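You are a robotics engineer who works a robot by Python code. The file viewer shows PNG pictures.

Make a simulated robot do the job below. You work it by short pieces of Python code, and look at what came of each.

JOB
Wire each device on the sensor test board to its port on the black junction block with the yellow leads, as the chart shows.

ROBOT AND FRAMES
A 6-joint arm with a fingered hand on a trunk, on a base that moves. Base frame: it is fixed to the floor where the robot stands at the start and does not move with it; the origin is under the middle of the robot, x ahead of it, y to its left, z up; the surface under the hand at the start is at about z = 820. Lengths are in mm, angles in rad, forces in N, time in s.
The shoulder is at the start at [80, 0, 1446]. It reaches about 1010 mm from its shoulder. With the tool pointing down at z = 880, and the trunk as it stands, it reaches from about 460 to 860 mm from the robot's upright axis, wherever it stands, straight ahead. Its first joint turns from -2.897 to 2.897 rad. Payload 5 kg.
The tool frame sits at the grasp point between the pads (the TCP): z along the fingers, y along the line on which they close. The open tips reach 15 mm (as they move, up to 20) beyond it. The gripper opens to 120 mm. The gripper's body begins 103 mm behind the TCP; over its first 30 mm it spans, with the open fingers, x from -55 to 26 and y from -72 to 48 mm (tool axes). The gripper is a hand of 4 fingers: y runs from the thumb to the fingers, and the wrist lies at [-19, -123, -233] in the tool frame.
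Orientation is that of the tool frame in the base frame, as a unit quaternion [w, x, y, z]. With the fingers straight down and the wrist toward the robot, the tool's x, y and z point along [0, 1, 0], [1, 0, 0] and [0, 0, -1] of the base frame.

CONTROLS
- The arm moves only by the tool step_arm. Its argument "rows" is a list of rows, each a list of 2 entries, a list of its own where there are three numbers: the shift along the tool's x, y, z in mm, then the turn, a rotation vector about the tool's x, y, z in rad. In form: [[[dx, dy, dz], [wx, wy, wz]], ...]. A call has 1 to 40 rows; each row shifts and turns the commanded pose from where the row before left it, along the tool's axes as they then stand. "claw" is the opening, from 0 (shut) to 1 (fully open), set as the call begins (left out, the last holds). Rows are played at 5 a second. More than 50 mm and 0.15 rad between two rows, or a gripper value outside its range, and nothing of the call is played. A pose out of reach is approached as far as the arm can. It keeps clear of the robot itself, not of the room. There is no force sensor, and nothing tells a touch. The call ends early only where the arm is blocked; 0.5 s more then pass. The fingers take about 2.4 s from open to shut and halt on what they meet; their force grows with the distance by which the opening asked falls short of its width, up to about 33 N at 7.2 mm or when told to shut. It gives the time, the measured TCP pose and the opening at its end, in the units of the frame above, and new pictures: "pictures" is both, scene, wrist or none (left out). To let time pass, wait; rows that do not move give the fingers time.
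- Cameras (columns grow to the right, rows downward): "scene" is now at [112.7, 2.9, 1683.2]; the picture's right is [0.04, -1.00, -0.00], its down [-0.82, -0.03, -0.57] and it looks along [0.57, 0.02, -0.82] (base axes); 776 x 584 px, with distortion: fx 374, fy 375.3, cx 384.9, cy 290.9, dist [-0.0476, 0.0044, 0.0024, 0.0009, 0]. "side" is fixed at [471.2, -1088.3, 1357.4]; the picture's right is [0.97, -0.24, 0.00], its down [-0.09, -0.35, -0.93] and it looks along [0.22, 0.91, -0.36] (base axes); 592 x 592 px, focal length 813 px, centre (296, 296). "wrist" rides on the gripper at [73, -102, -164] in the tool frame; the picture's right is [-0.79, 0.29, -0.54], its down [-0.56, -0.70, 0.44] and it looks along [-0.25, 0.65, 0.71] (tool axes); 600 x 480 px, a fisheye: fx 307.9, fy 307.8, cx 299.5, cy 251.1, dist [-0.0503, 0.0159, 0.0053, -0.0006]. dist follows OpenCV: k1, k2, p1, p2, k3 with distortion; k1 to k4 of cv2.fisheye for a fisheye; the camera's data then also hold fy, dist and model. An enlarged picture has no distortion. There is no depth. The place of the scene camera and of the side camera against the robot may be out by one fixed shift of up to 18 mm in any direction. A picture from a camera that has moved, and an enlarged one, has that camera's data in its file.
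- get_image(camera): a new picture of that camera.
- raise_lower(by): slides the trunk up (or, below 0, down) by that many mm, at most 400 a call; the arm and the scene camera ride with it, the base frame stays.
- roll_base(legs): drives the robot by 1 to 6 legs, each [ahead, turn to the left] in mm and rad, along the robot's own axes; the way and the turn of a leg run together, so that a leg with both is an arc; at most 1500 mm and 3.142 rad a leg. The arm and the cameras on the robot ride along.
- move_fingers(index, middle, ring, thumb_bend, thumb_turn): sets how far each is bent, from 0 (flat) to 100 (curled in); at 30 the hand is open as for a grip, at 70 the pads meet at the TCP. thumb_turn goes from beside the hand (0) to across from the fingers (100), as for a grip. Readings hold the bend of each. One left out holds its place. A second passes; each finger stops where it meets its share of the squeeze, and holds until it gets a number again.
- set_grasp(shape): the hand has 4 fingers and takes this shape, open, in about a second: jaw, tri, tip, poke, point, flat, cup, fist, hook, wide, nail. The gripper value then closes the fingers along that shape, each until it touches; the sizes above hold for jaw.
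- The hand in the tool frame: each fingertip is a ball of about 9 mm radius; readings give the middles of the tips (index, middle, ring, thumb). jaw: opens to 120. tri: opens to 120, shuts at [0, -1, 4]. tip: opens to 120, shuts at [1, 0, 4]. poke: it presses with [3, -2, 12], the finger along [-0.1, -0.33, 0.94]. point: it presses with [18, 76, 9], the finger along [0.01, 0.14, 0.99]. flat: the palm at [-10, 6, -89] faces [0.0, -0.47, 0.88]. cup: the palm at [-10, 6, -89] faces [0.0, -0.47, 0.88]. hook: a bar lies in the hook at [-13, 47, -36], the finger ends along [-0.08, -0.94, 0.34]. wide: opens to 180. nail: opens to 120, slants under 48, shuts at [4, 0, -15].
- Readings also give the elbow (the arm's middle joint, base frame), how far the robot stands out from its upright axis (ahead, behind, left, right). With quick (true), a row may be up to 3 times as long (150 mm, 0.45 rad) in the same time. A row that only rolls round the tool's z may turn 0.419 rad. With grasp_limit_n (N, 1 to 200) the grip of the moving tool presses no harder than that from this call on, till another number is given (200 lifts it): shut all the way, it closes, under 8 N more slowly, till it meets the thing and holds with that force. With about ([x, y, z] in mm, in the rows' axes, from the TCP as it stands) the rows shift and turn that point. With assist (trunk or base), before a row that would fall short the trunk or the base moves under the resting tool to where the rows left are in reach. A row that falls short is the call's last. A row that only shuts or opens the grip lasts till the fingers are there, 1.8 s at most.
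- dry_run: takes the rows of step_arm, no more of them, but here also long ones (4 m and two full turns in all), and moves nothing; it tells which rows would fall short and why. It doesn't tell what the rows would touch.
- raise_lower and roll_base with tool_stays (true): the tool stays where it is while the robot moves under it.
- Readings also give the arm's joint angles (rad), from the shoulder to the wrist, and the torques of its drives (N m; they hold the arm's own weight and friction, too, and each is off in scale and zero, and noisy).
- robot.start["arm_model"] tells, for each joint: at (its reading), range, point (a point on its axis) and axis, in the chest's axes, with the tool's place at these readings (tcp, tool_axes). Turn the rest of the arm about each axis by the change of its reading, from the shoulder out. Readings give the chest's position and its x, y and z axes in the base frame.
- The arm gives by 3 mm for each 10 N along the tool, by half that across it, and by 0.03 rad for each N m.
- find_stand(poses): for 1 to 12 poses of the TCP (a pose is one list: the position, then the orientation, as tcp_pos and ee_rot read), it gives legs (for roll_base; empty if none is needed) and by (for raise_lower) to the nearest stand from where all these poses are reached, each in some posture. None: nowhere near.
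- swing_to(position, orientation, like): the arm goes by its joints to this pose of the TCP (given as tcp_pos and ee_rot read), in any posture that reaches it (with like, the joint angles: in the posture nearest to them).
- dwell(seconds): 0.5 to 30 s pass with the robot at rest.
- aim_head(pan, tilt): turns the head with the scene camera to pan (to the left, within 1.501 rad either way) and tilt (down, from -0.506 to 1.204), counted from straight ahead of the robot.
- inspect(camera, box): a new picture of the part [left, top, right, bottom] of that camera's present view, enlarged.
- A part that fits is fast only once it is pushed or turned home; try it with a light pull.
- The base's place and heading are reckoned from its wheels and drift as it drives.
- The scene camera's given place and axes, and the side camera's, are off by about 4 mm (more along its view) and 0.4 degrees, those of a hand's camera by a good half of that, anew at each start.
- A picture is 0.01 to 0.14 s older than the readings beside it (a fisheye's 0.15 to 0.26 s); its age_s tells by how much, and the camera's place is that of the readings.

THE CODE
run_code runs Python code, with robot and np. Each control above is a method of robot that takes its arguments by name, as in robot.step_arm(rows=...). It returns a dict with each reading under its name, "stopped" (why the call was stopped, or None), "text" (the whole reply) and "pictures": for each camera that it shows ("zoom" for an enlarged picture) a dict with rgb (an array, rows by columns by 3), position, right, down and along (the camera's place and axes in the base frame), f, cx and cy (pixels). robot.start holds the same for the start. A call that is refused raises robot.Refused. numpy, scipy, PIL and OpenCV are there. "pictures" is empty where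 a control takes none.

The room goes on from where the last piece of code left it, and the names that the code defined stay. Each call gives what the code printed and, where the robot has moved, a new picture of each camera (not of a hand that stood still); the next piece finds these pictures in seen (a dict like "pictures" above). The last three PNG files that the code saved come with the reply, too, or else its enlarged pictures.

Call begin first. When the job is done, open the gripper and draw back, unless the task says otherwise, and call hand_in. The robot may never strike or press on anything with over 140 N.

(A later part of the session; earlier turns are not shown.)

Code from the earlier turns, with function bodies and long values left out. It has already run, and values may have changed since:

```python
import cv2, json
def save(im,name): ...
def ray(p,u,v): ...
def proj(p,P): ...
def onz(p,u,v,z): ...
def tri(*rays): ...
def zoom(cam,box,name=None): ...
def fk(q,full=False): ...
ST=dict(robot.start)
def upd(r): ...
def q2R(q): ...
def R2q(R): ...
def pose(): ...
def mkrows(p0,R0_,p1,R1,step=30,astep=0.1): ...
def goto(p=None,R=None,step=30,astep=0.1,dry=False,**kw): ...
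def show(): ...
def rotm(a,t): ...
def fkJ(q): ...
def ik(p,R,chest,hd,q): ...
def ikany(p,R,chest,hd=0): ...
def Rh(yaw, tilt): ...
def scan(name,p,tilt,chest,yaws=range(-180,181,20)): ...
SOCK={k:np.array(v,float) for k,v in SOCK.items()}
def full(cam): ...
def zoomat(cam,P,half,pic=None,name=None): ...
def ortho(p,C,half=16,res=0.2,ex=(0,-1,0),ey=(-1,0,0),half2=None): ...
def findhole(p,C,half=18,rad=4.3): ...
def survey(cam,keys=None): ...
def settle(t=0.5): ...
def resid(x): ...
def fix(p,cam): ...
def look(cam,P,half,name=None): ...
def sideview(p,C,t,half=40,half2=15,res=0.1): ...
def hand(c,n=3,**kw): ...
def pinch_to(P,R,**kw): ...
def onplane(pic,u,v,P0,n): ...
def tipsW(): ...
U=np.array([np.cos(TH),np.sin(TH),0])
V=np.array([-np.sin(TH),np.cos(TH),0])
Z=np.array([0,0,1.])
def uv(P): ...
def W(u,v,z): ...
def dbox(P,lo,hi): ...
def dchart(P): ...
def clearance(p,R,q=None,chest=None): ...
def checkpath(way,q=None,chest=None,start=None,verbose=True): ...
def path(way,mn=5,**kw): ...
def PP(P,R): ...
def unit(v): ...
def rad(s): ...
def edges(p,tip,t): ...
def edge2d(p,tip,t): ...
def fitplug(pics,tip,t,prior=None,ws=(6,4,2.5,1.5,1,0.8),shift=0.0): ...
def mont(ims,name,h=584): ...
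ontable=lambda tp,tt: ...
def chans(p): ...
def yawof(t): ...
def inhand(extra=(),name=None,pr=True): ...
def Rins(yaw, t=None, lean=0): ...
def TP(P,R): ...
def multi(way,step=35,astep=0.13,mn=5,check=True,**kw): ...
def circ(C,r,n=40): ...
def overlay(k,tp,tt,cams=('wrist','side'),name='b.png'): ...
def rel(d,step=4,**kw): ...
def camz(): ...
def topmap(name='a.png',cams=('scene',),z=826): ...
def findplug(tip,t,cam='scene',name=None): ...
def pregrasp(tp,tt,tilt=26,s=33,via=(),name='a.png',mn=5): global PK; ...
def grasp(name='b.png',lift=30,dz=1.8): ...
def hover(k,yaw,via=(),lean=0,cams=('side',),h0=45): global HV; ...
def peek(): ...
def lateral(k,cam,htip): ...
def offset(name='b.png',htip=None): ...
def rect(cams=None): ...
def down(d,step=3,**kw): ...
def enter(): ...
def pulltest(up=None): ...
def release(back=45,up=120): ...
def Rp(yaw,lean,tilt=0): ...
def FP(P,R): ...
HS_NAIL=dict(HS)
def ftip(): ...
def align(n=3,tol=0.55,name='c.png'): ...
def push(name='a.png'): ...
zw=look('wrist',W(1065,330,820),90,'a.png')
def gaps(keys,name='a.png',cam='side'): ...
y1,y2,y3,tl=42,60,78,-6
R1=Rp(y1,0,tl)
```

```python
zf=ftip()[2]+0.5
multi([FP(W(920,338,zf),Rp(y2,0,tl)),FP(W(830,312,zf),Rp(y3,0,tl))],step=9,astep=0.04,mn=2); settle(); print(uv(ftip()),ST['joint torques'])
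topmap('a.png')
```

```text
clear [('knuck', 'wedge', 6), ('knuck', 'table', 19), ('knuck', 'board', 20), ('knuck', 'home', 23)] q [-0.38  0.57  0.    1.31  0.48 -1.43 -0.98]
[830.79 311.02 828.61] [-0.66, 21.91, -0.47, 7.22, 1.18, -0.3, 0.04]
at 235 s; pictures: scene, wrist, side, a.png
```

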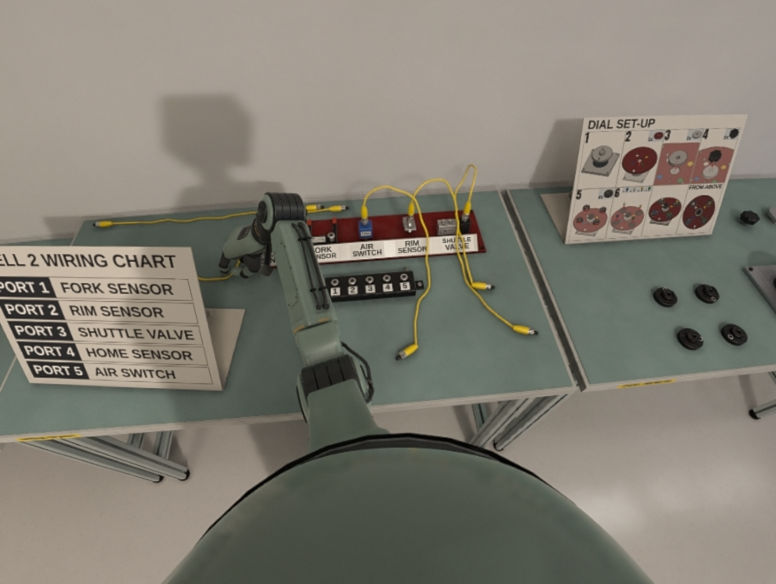

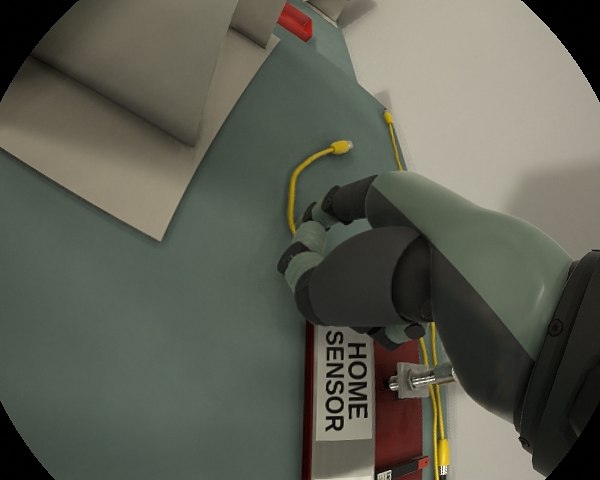

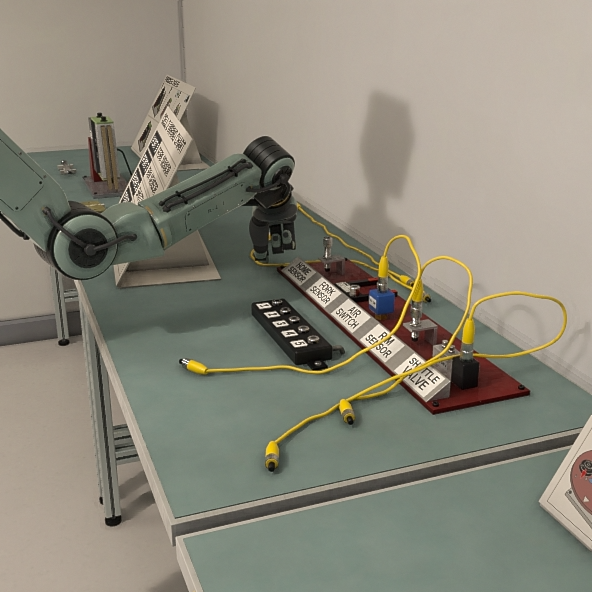

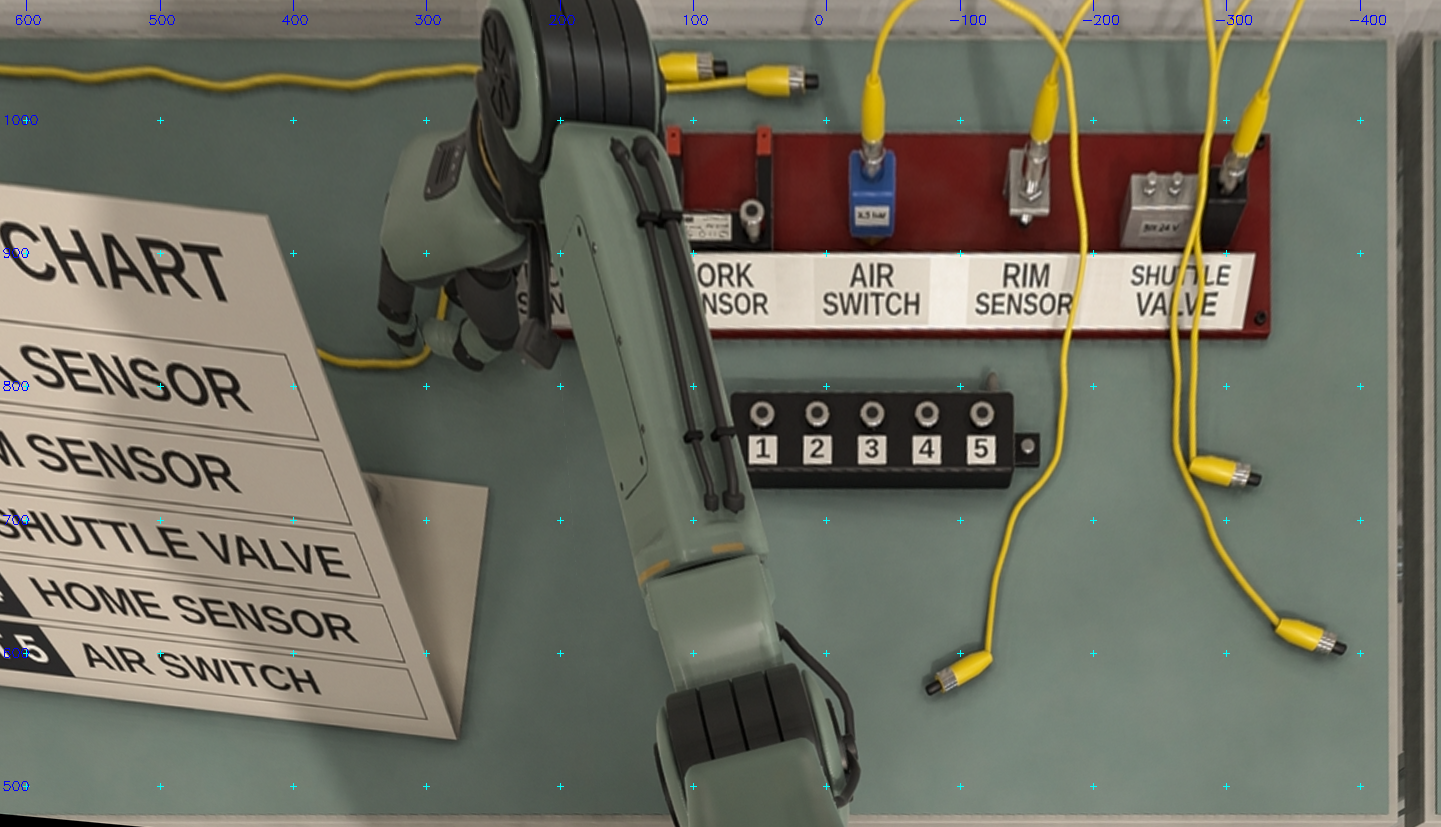

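```python
zf=828.4
multi([FP(W(780,220,zf),Rp(68,0,tl)),FP(W(690,150,zf),Rp(45,0,tl)),FP(W(645,30,zf),Rp(20,0,0))],step=10,astep=0.05,mn=2); settle(); print(uv(ftip()),ST['joint torques'])
topmap('a.png')
```

```text
clear [('knuck', 'wedge', 11), ('knuck', 'table', 20), ('knuck', 'board', 24), ('knuck', 'block', 27)] q [-0.03 -0.23  0.    2.37  0.19 -1.52 -0.28]
[646.56  28.26 829.12] [0.05, 7.95, -0.56, 8.31, 0.68, 1.13, 0.07]
at 244 s; pictures: scene, wrist, side, a.png
```

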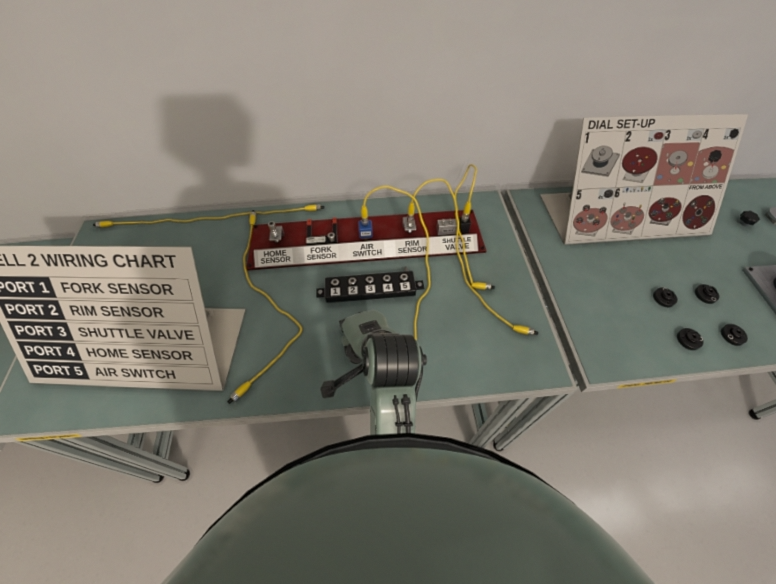

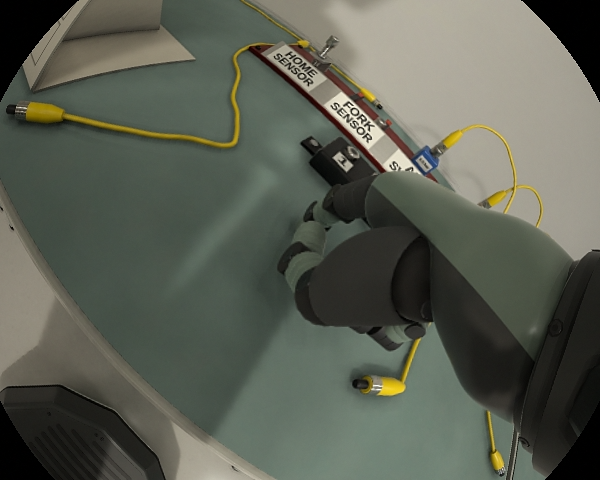

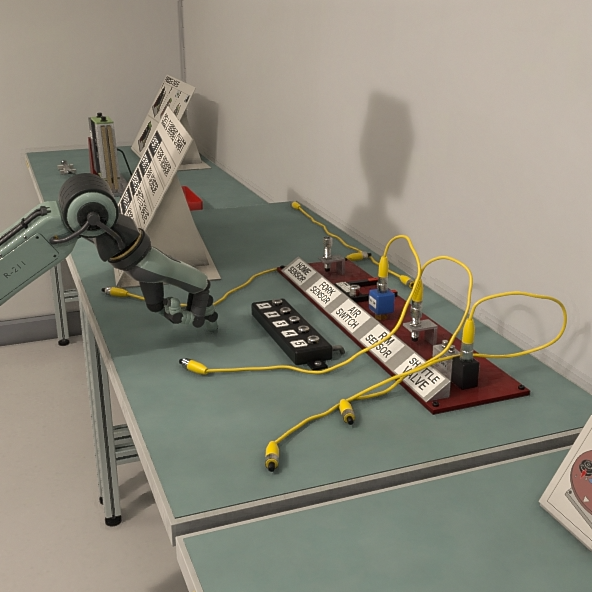

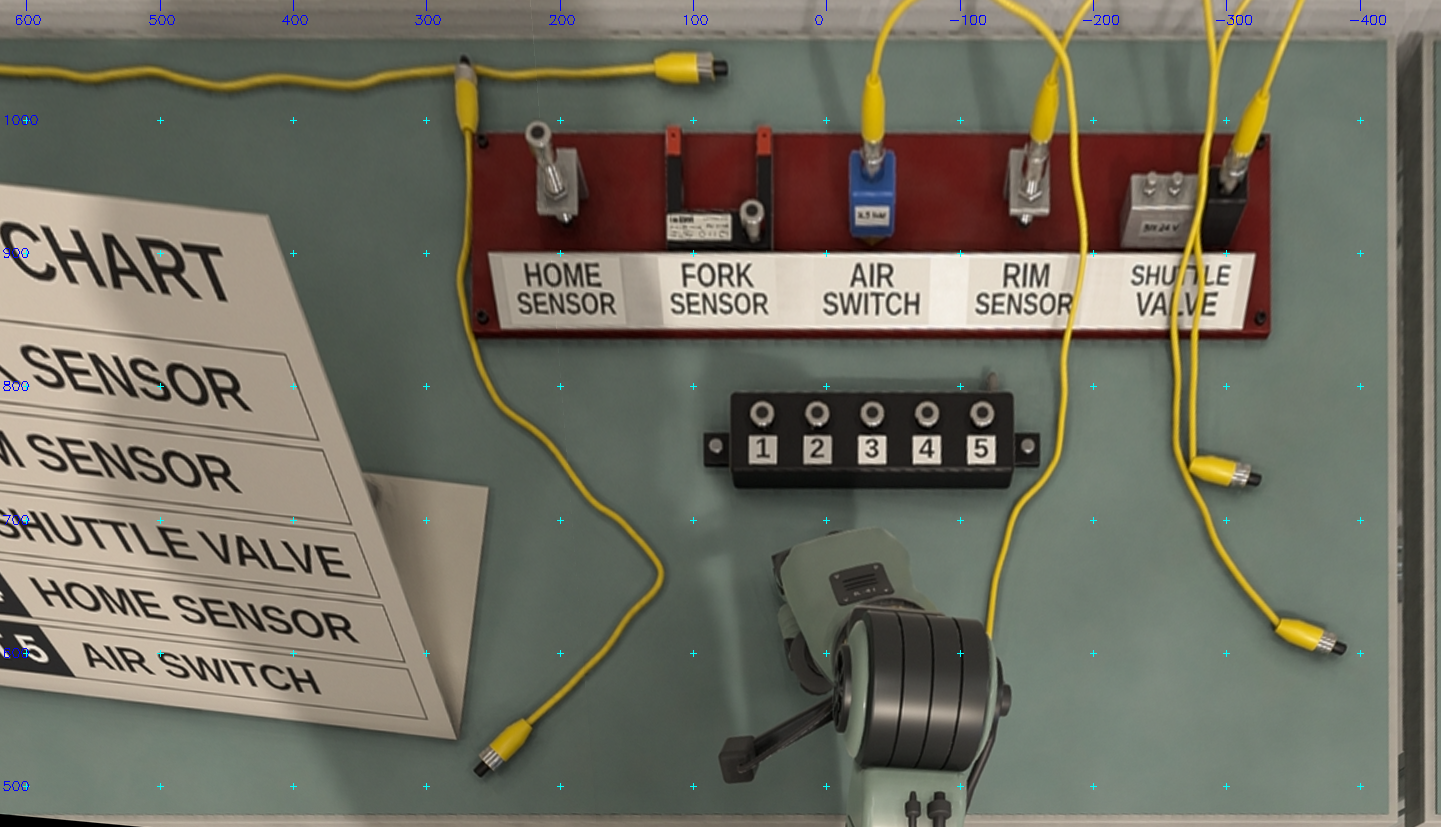

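```python
Rq=Rp(15,0)
multi([FP(W(645,30,870),Rq),FP(W(655,155,870),Rq),FP(W(655,155,836),Rq)],step=25); settle()
goto(*FP(W(655,155,828),Rq),step=4); settle(); print(uv(ftip()),ST['joint torques'])
rel(-190*V+5*U,step=9); settle(); print(uv(ftip()),ST['joint torques'])
topmap('a.png')
```

```text
clear [('knuck', 'table', 28), ('palm', 'table', 61), ('knuck', 'block', 73), ('knuck', 'chart', 96)] q [-0.55 -0.15  0.    2.32 -0.17 -1.55  0.24]
[653.28 153.58 827.44] [-0.05, 8.61, -1.45, 8.97, 0.01, 1.3, 0.03]
[657.89 -35.85 829.39] [0.71, 7.42, -0.78, 6.72, -0.39, 0.78, 0.19]
at 254 s; pictures: scene, wrist, side, a.png
```

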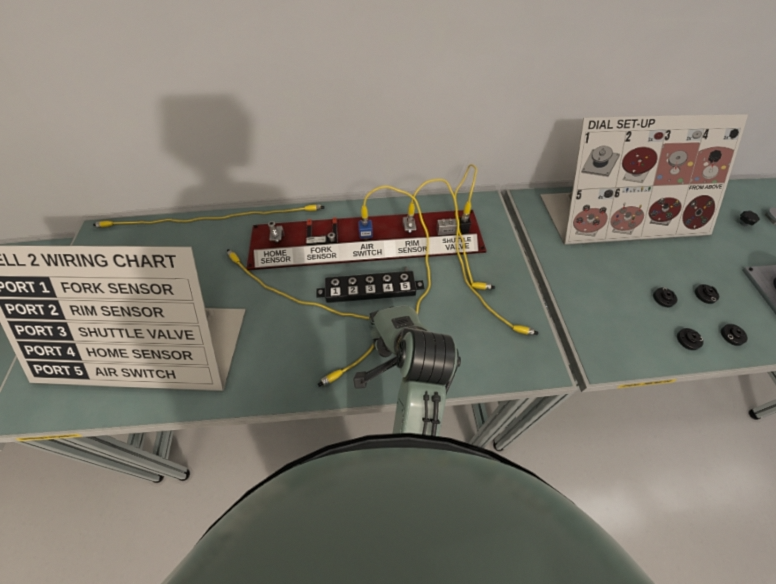

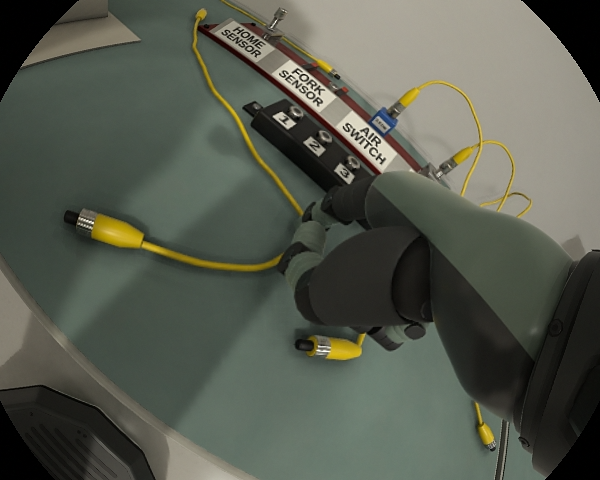

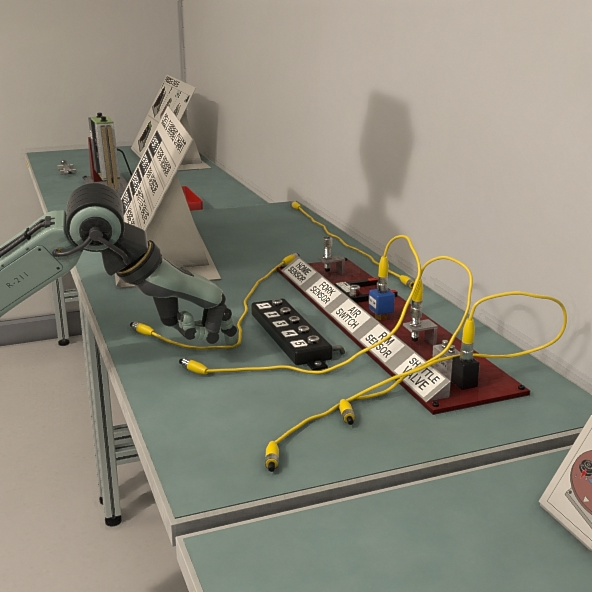

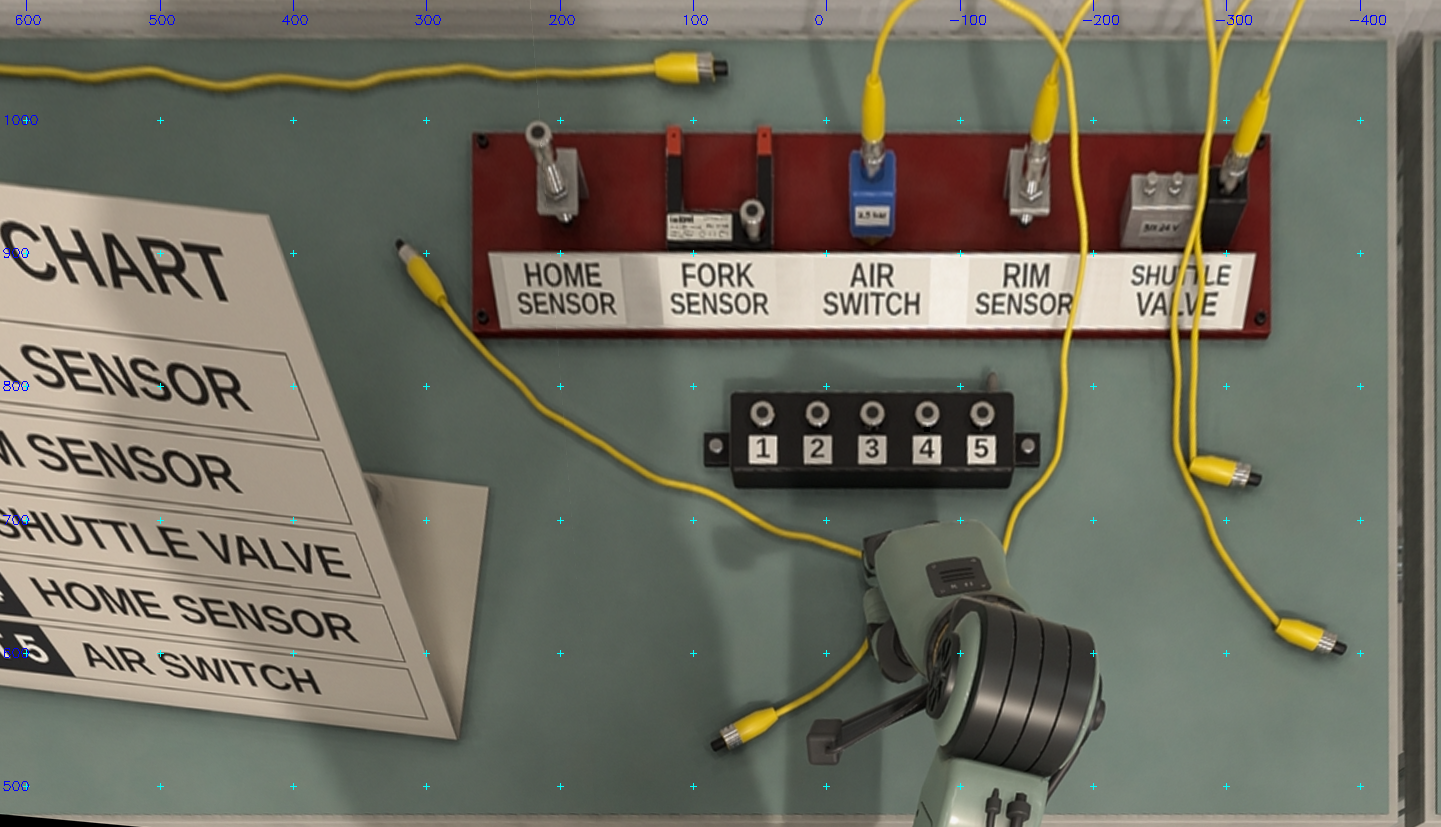

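```python
multi([FP(W(660,-28,850),Rq),FP(W(740,-10,930),Rp(15,5))],step=25,mn=0)
upd(robot.set_grasp(shape='nail')); HS=HS_NAIL
tp,tt,_=findplug(W(528,85,827.8),V-0.55*U,name='c.png')
pregrasp(tp,tt,tilt=30); grasp()
```

```text
clear [('knuck', 'table', 42), ('knuck', 'block', 55), ('palm', 'table', 75), ('knuck', 's3', 75)] q [ 0.03  0.08  0.    2.34  0.2  -1.71 -0.2 ]
plug scene tip uv [525.54  84.41 827.8 ] yaw 36.9 [66]
clear [('knuck', 'table', 9), ('palm', 'table', 46), ('knuck', 'block', 90), ('knuck', 's3', 99)] q [ 0.17 -0.14  0.    2.16  0.81 -1.77 -0.37]
plug wrist tip uv [524.75  86.5  827.8 ] yaw 37.0 [62]
down: tips z 828.8 831.5 [[4.1, 21.8, -14.8], [-12.1, -3.8, -56.7], [-32.6, -8.3, -66.0], [3.1, -22.4, -18.1]] [-0.05, 7.42, -1.05, 7.61, 1.26, 0.61, 0.0]
shut: tips z 829.5 829.3 8.9
inhand tip [32.9  -3.41  1.66] tilt xz 27.7 xy -2.8 s 33.2 t [-0.64  0.77  0.03] [56] open 8.9
inhand tip [32.84 -5.12  2.53] tilt xz 28.0 xy -3.4 s 33.7 t [-0.65  0.76  0.03] [56] open 8.2
at 267 s; pictures: scene, wrist, side, c.png, a.png, b.png
```

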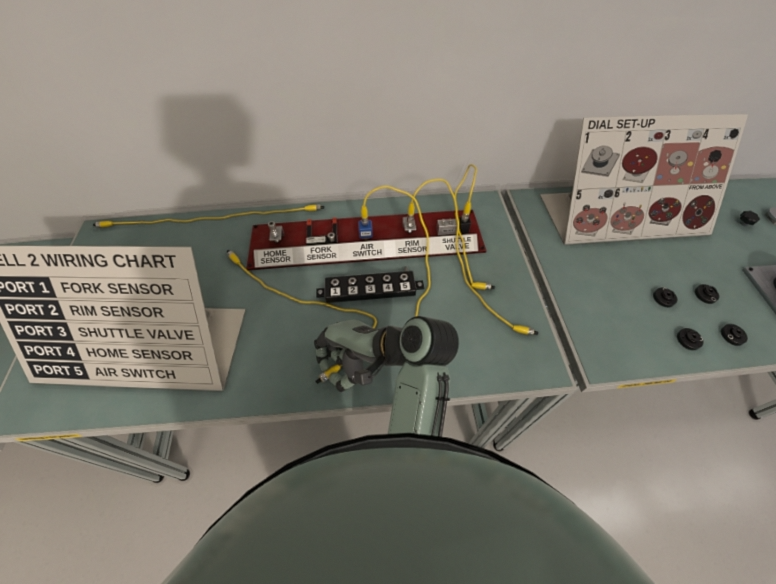

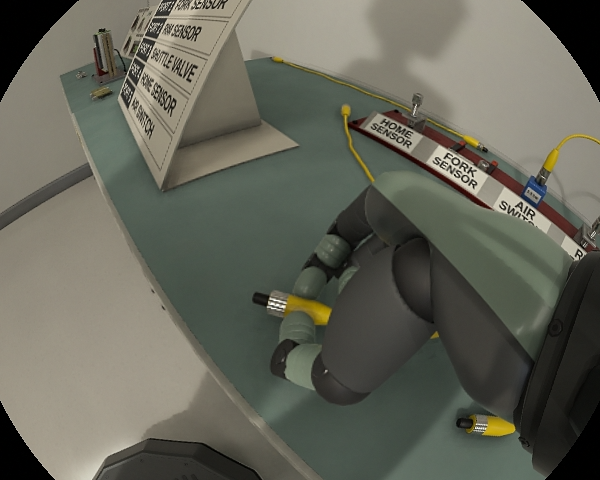

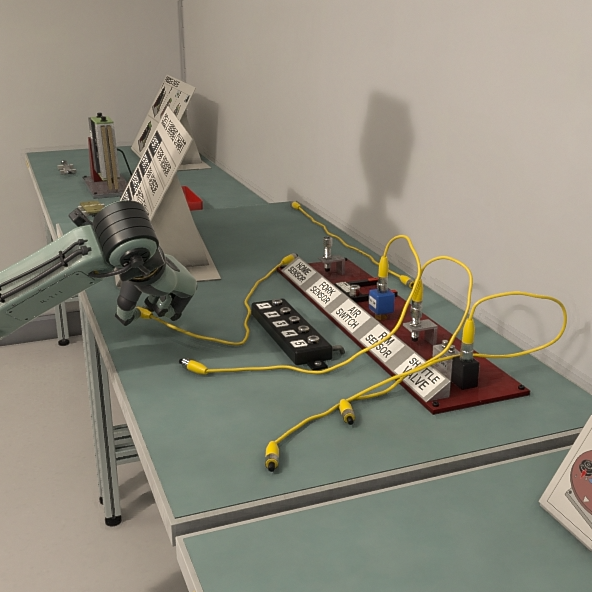

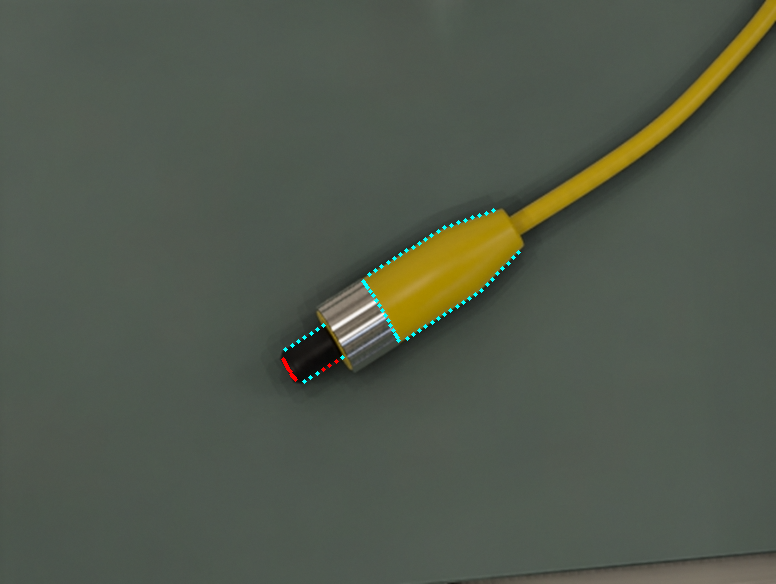

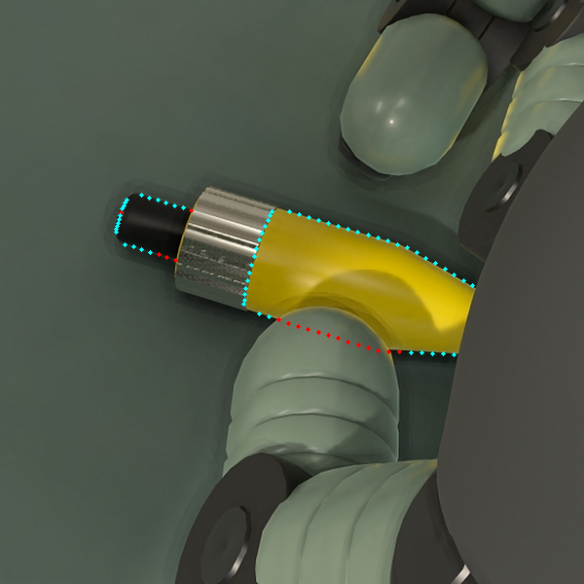

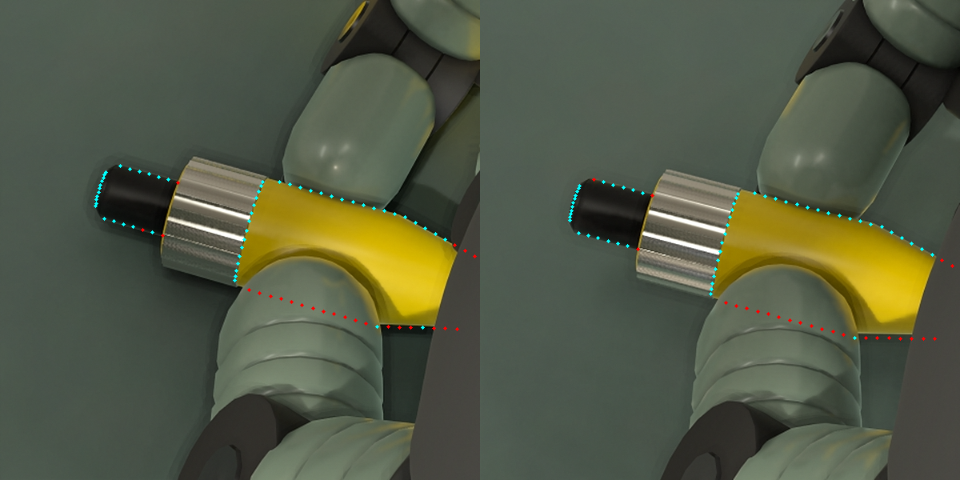

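```python
multi([PP(W(560,-30,930),Rh(25,5)),PP(W(560,-280,950),Rh(25,-10))],step=35)
save(full('scene')['rgb'],'a.png')
multi([PP(W(680,-130,1090),Rh(55,-40)),PP(W(800,30,1080),Rh(65,-50))],step=40); settle(); inhand(); topmap('b.png')
```

```text
clear [('knuck', 'table', 43), ('palm', 'table', 79), ('knuck', 'block', 119), ('palm', 'block', 122)] q [ 0.75  0.2   0.    2.27  0.59 -1.98 -0.87]
clear [('fore', 'table', 91), ('knuck', 'table', 134), ('palm', 'chart', 167), ('palm', 'table', 170)] q [-0.21  0.42  0.    2.22  0.12 -1.61 -1.17]
inhand tip [33.39 -4.61 -0.07] tilt xz 23.9 xy -3.1 s 32.0 t [-0.27  0.07 -0.96] [52] open 6.5
at 274 s; pictures: scene, wrist, side, a.png, b.png
```

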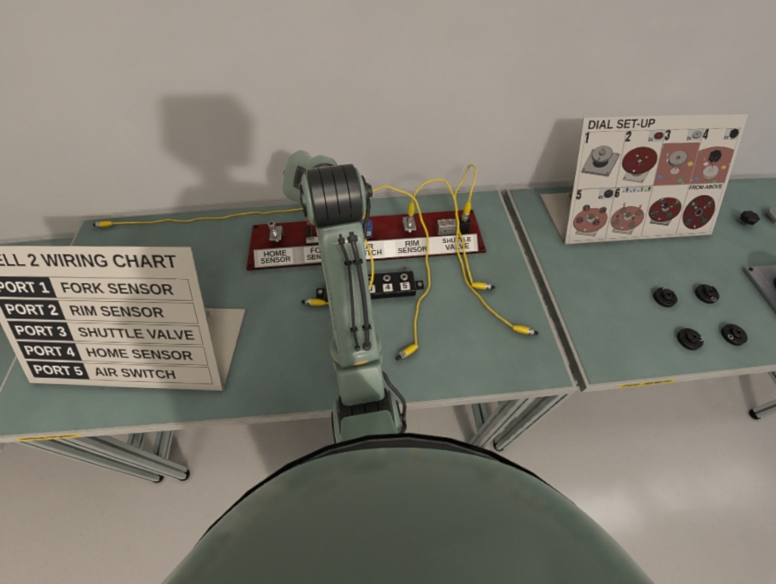

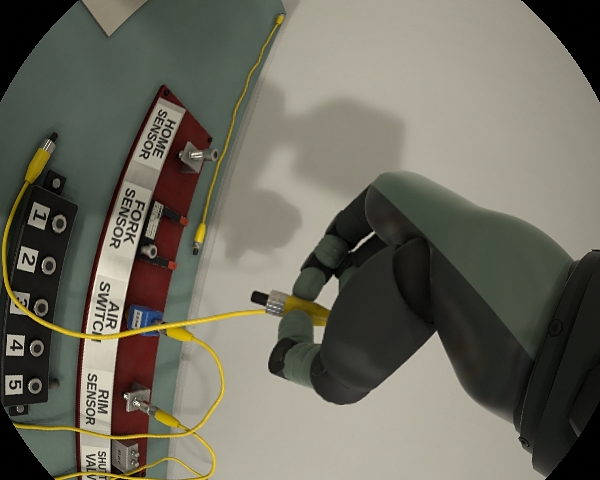

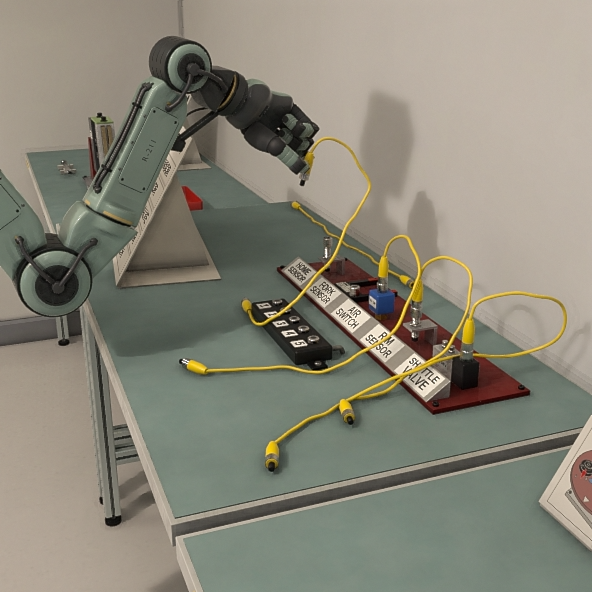

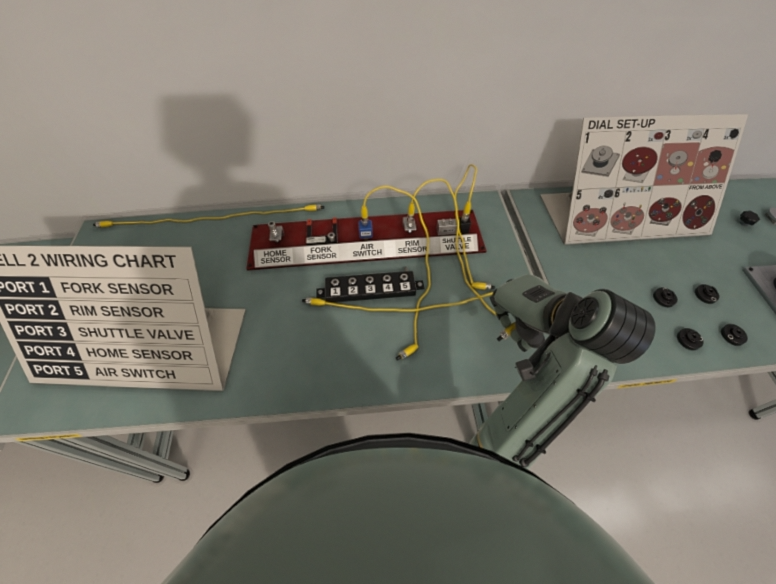

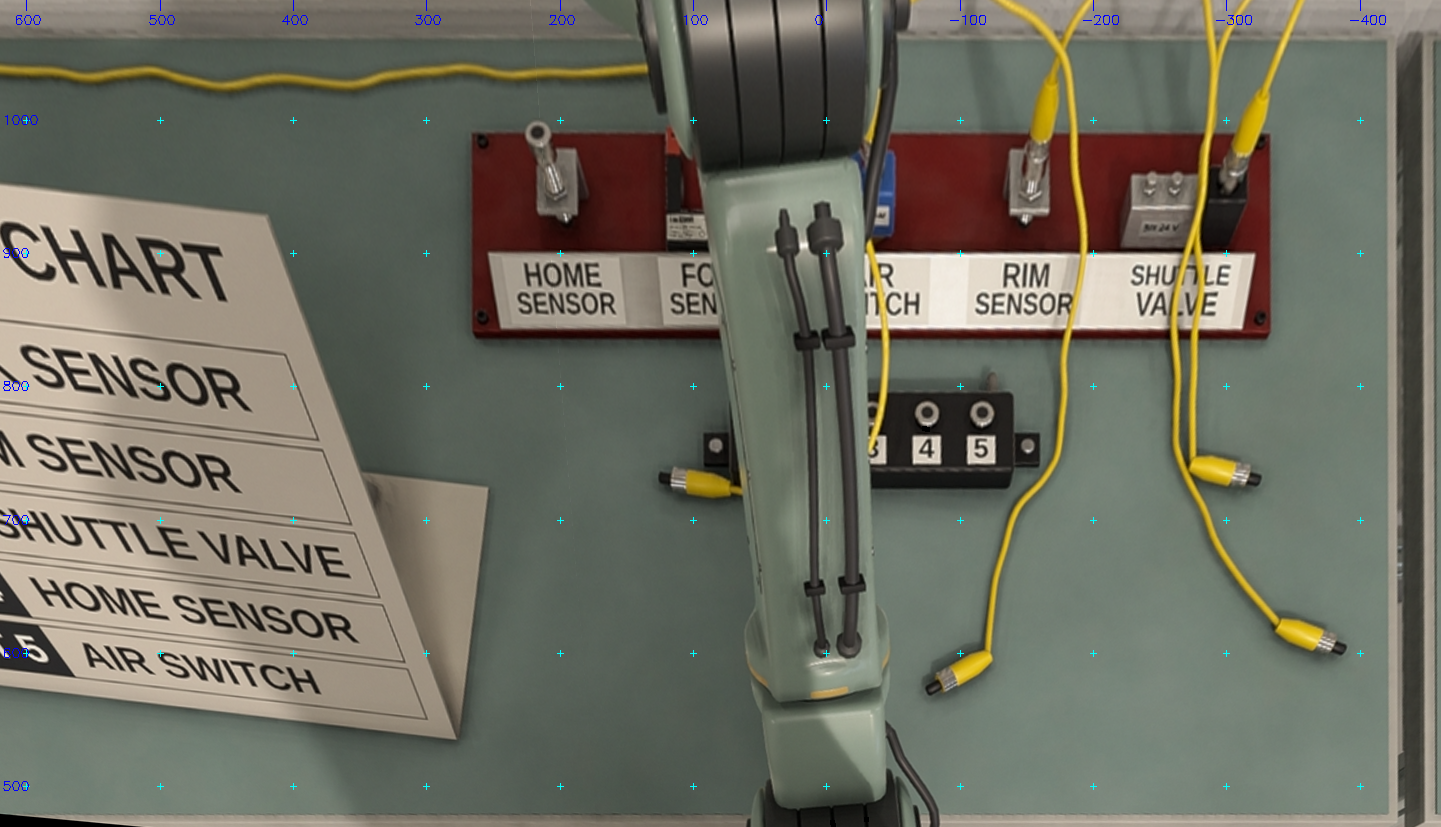

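```python
multi([PP(W(830,215,1070),Rh(112,-52))],step=35); settle(); show()
```

```text
clear [('palm', 'chart', 62), ('knuck', 'chart', 85), ('fore', 'table', 91), ('cam', 'chart', 164)] q [-0.29  0.57  0.    1.84  0.72 -1.56 -1.66]
t 276.7 tcp [ 810.2  321.  1062.8] z [ 0.73  0.29 -0.62] y [-0.37  0.93  0.  ] open 5.8 bend [74.0, 100.0, 100.0, 48.0, 100.0] 
 q [-0.284, 0.565, 0.0, 1.847, 0.721, -1.559, -1.66] tips [[4.1, 10.6, -13.9], [-10.7, -1.4, -69.0], [-32.9, -5.2, -78.3], [4.5, -15.7, -15.8]] 
 base [131.2, 1.8, -0.004] chest [130.7, 0.2, 1315.3] elbow [450.9, 71.4, 991.6]
at 277 s; pictures: scene, wrist, side
```

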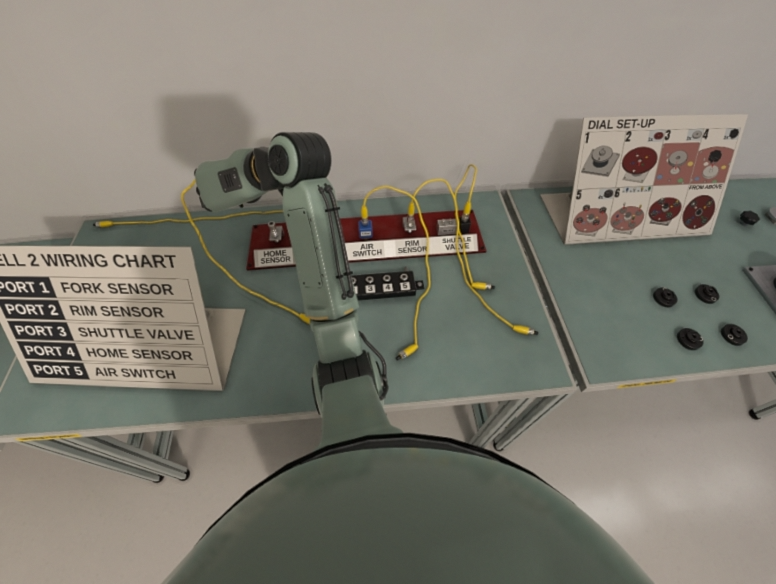

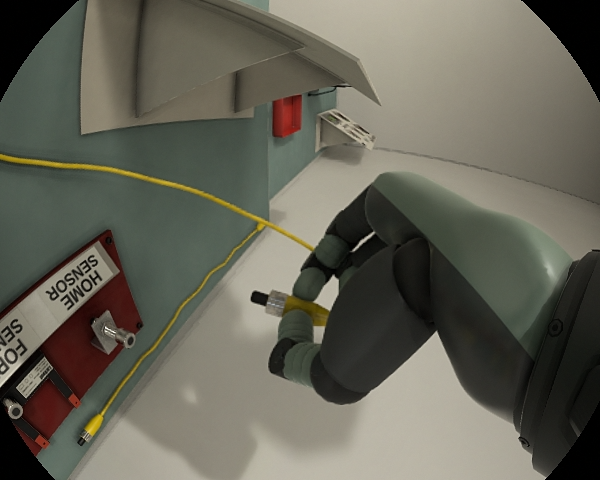

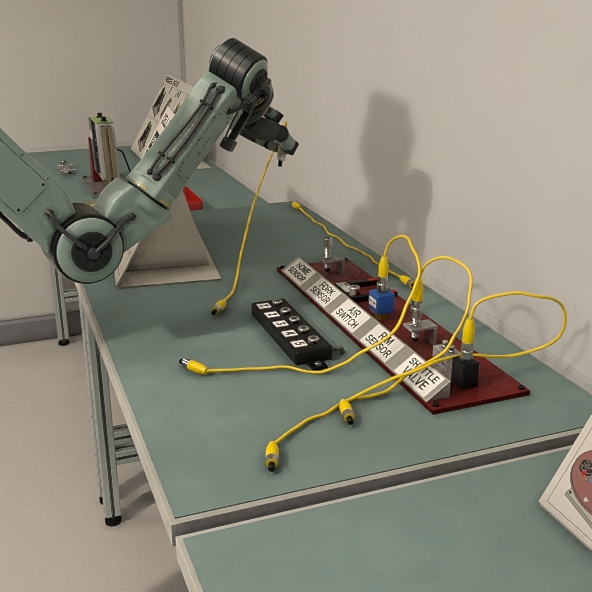

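```python
inhand()
Ri=Rins(58,lean=1); print(clearance(*TP(SOCK['fork']-[0,0,11],Ri))[1][:4])
hover('fork',58,via=[PP(W(850,80,1000),Rh(95,-60))],lean=1)
o=offset('c.png',htip=3.5)
```

```text
inhand tip [35.16 -7.25 -0.93] tilt xz 20.0 xy -6.2 s 33.7 t [-0.25 -0.21 -0.95] [52] open 5.8
[(np.float64(-2.293672680149104), 'cam', 'block'), (np.float64(12.004262999920115), 'cam', 'table'), (np.float64(16.179781826143312), 'knuck', 'wedge'), (np.float64(26.826757645292687), 'knuck', 'sfork')]
clear [('cam', 'block', 12), ('cam', 'table', 32), ('cam', 's1', 37), ('knuck', 'wedge', 40)] q [-0.35  0.24  0.    1.6  -0.44 -0.52 -0.85]
inhand tip [32.53 -6.01  0.63] tilt xz 24.2 xy -2.6 s 31.7 t [ 0.1   0.01 -0.99] [46, 47] open 7.1
off [ 3.7  -0.53 17.4 ]
clear [('cam', 'block', 22), ('knuck', 'wedge', 32), ('knuck', 'sfork', 37), ('knuck', 'airb', 38)] q [-0.34  0.27  0.    1.6  -0.3  -0.65 -0.95]
inhand tip [33.46 -5.23  1.32] tilt xz 24.8 xy -1.3 s 32.4 t [ 0.01  0.02 -1.  ] [53, 49] open 7.3
off [0.4  0.66 2.  ] cam [708.42  85.11 885.21] [-0.51, 21.0, -1.05, 9.85, -0.12, 1.9, 0.15]
lateral [-1.5  1.8] offset [2.3  1.38] h 3.5
at 283 s; pictures: scene, wrist, side, a.png, b.png, c.png
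```

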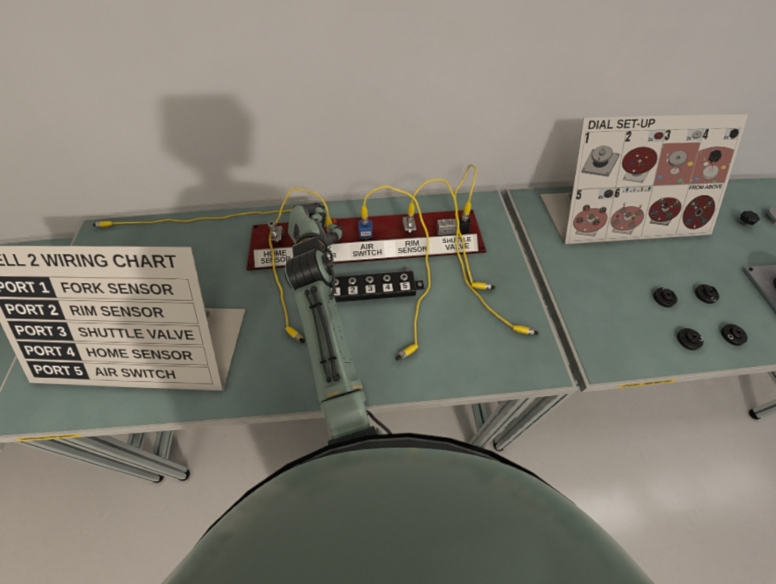

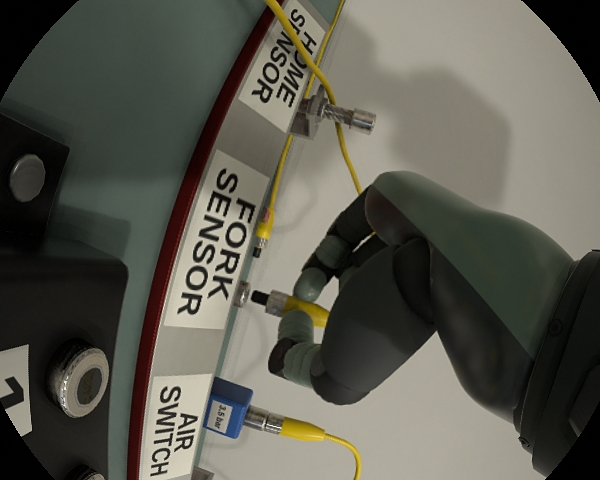

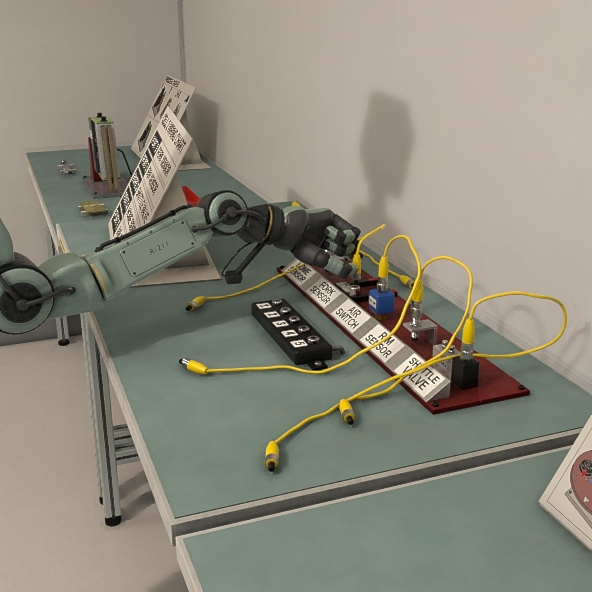

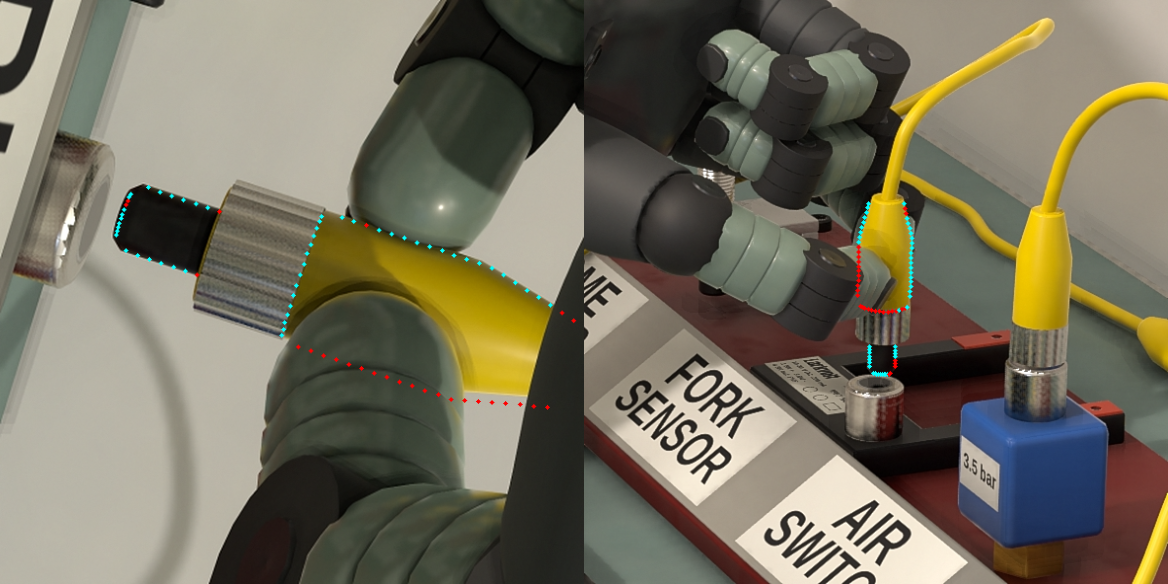

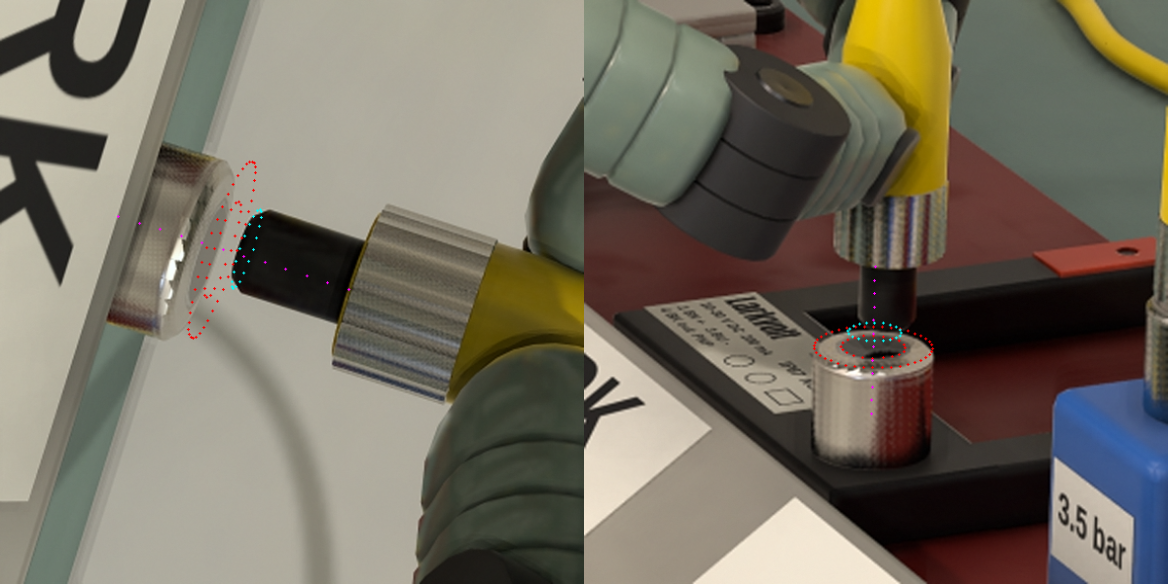

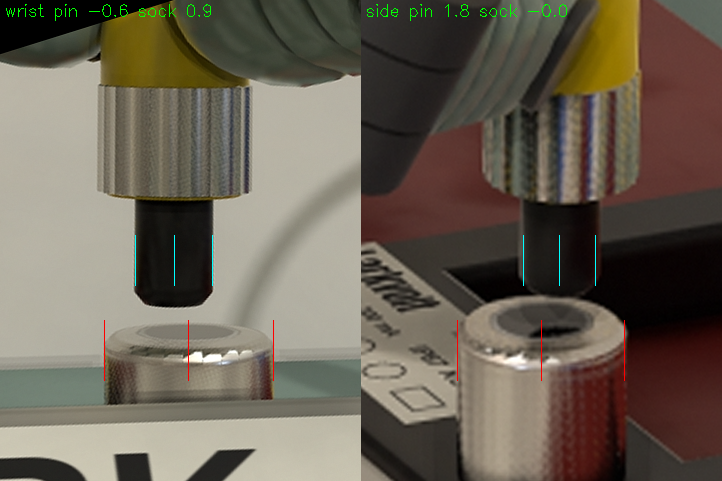

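```python
def push(name='a.png'):
    ims=enter()
    if HV['tq'][3]-ST['joint torques'][3]>4.0: print('blocked?'); mont(ims,name,401); return
    ims+=down(6,claw=0.0,grasp_limit_n=22)[:1]; ims+=down(5)[:1]; ims+=down(3,step=2); mont(ims,name,401)
if align(): push()
```

```text
lateral [ 0.25 -0.47] offset [-0.56 -0.23] h 3.5
lateral [ 0.15 -0.41] offset [-0.46 -0.13] h 3.5
tq0 20.47 9.77
cmd 8 moved [ 0.2 -0.6 -6.9] tq 17.28 8.15 camz 877
cmd 14 moved [ -0.8  -0.2 -11.3] tq 16.34 5.88 camz 873
cmd 19 moved [ -0.3   0.4 -12.6] tq 12.63 3.2 camz 870
cmd 22 moved [  0.1  -1.3 -16. ] tq 14.05 4.34 camz 867
at 291 s; pictures: scene, wrist, side, c.png, a.png
```

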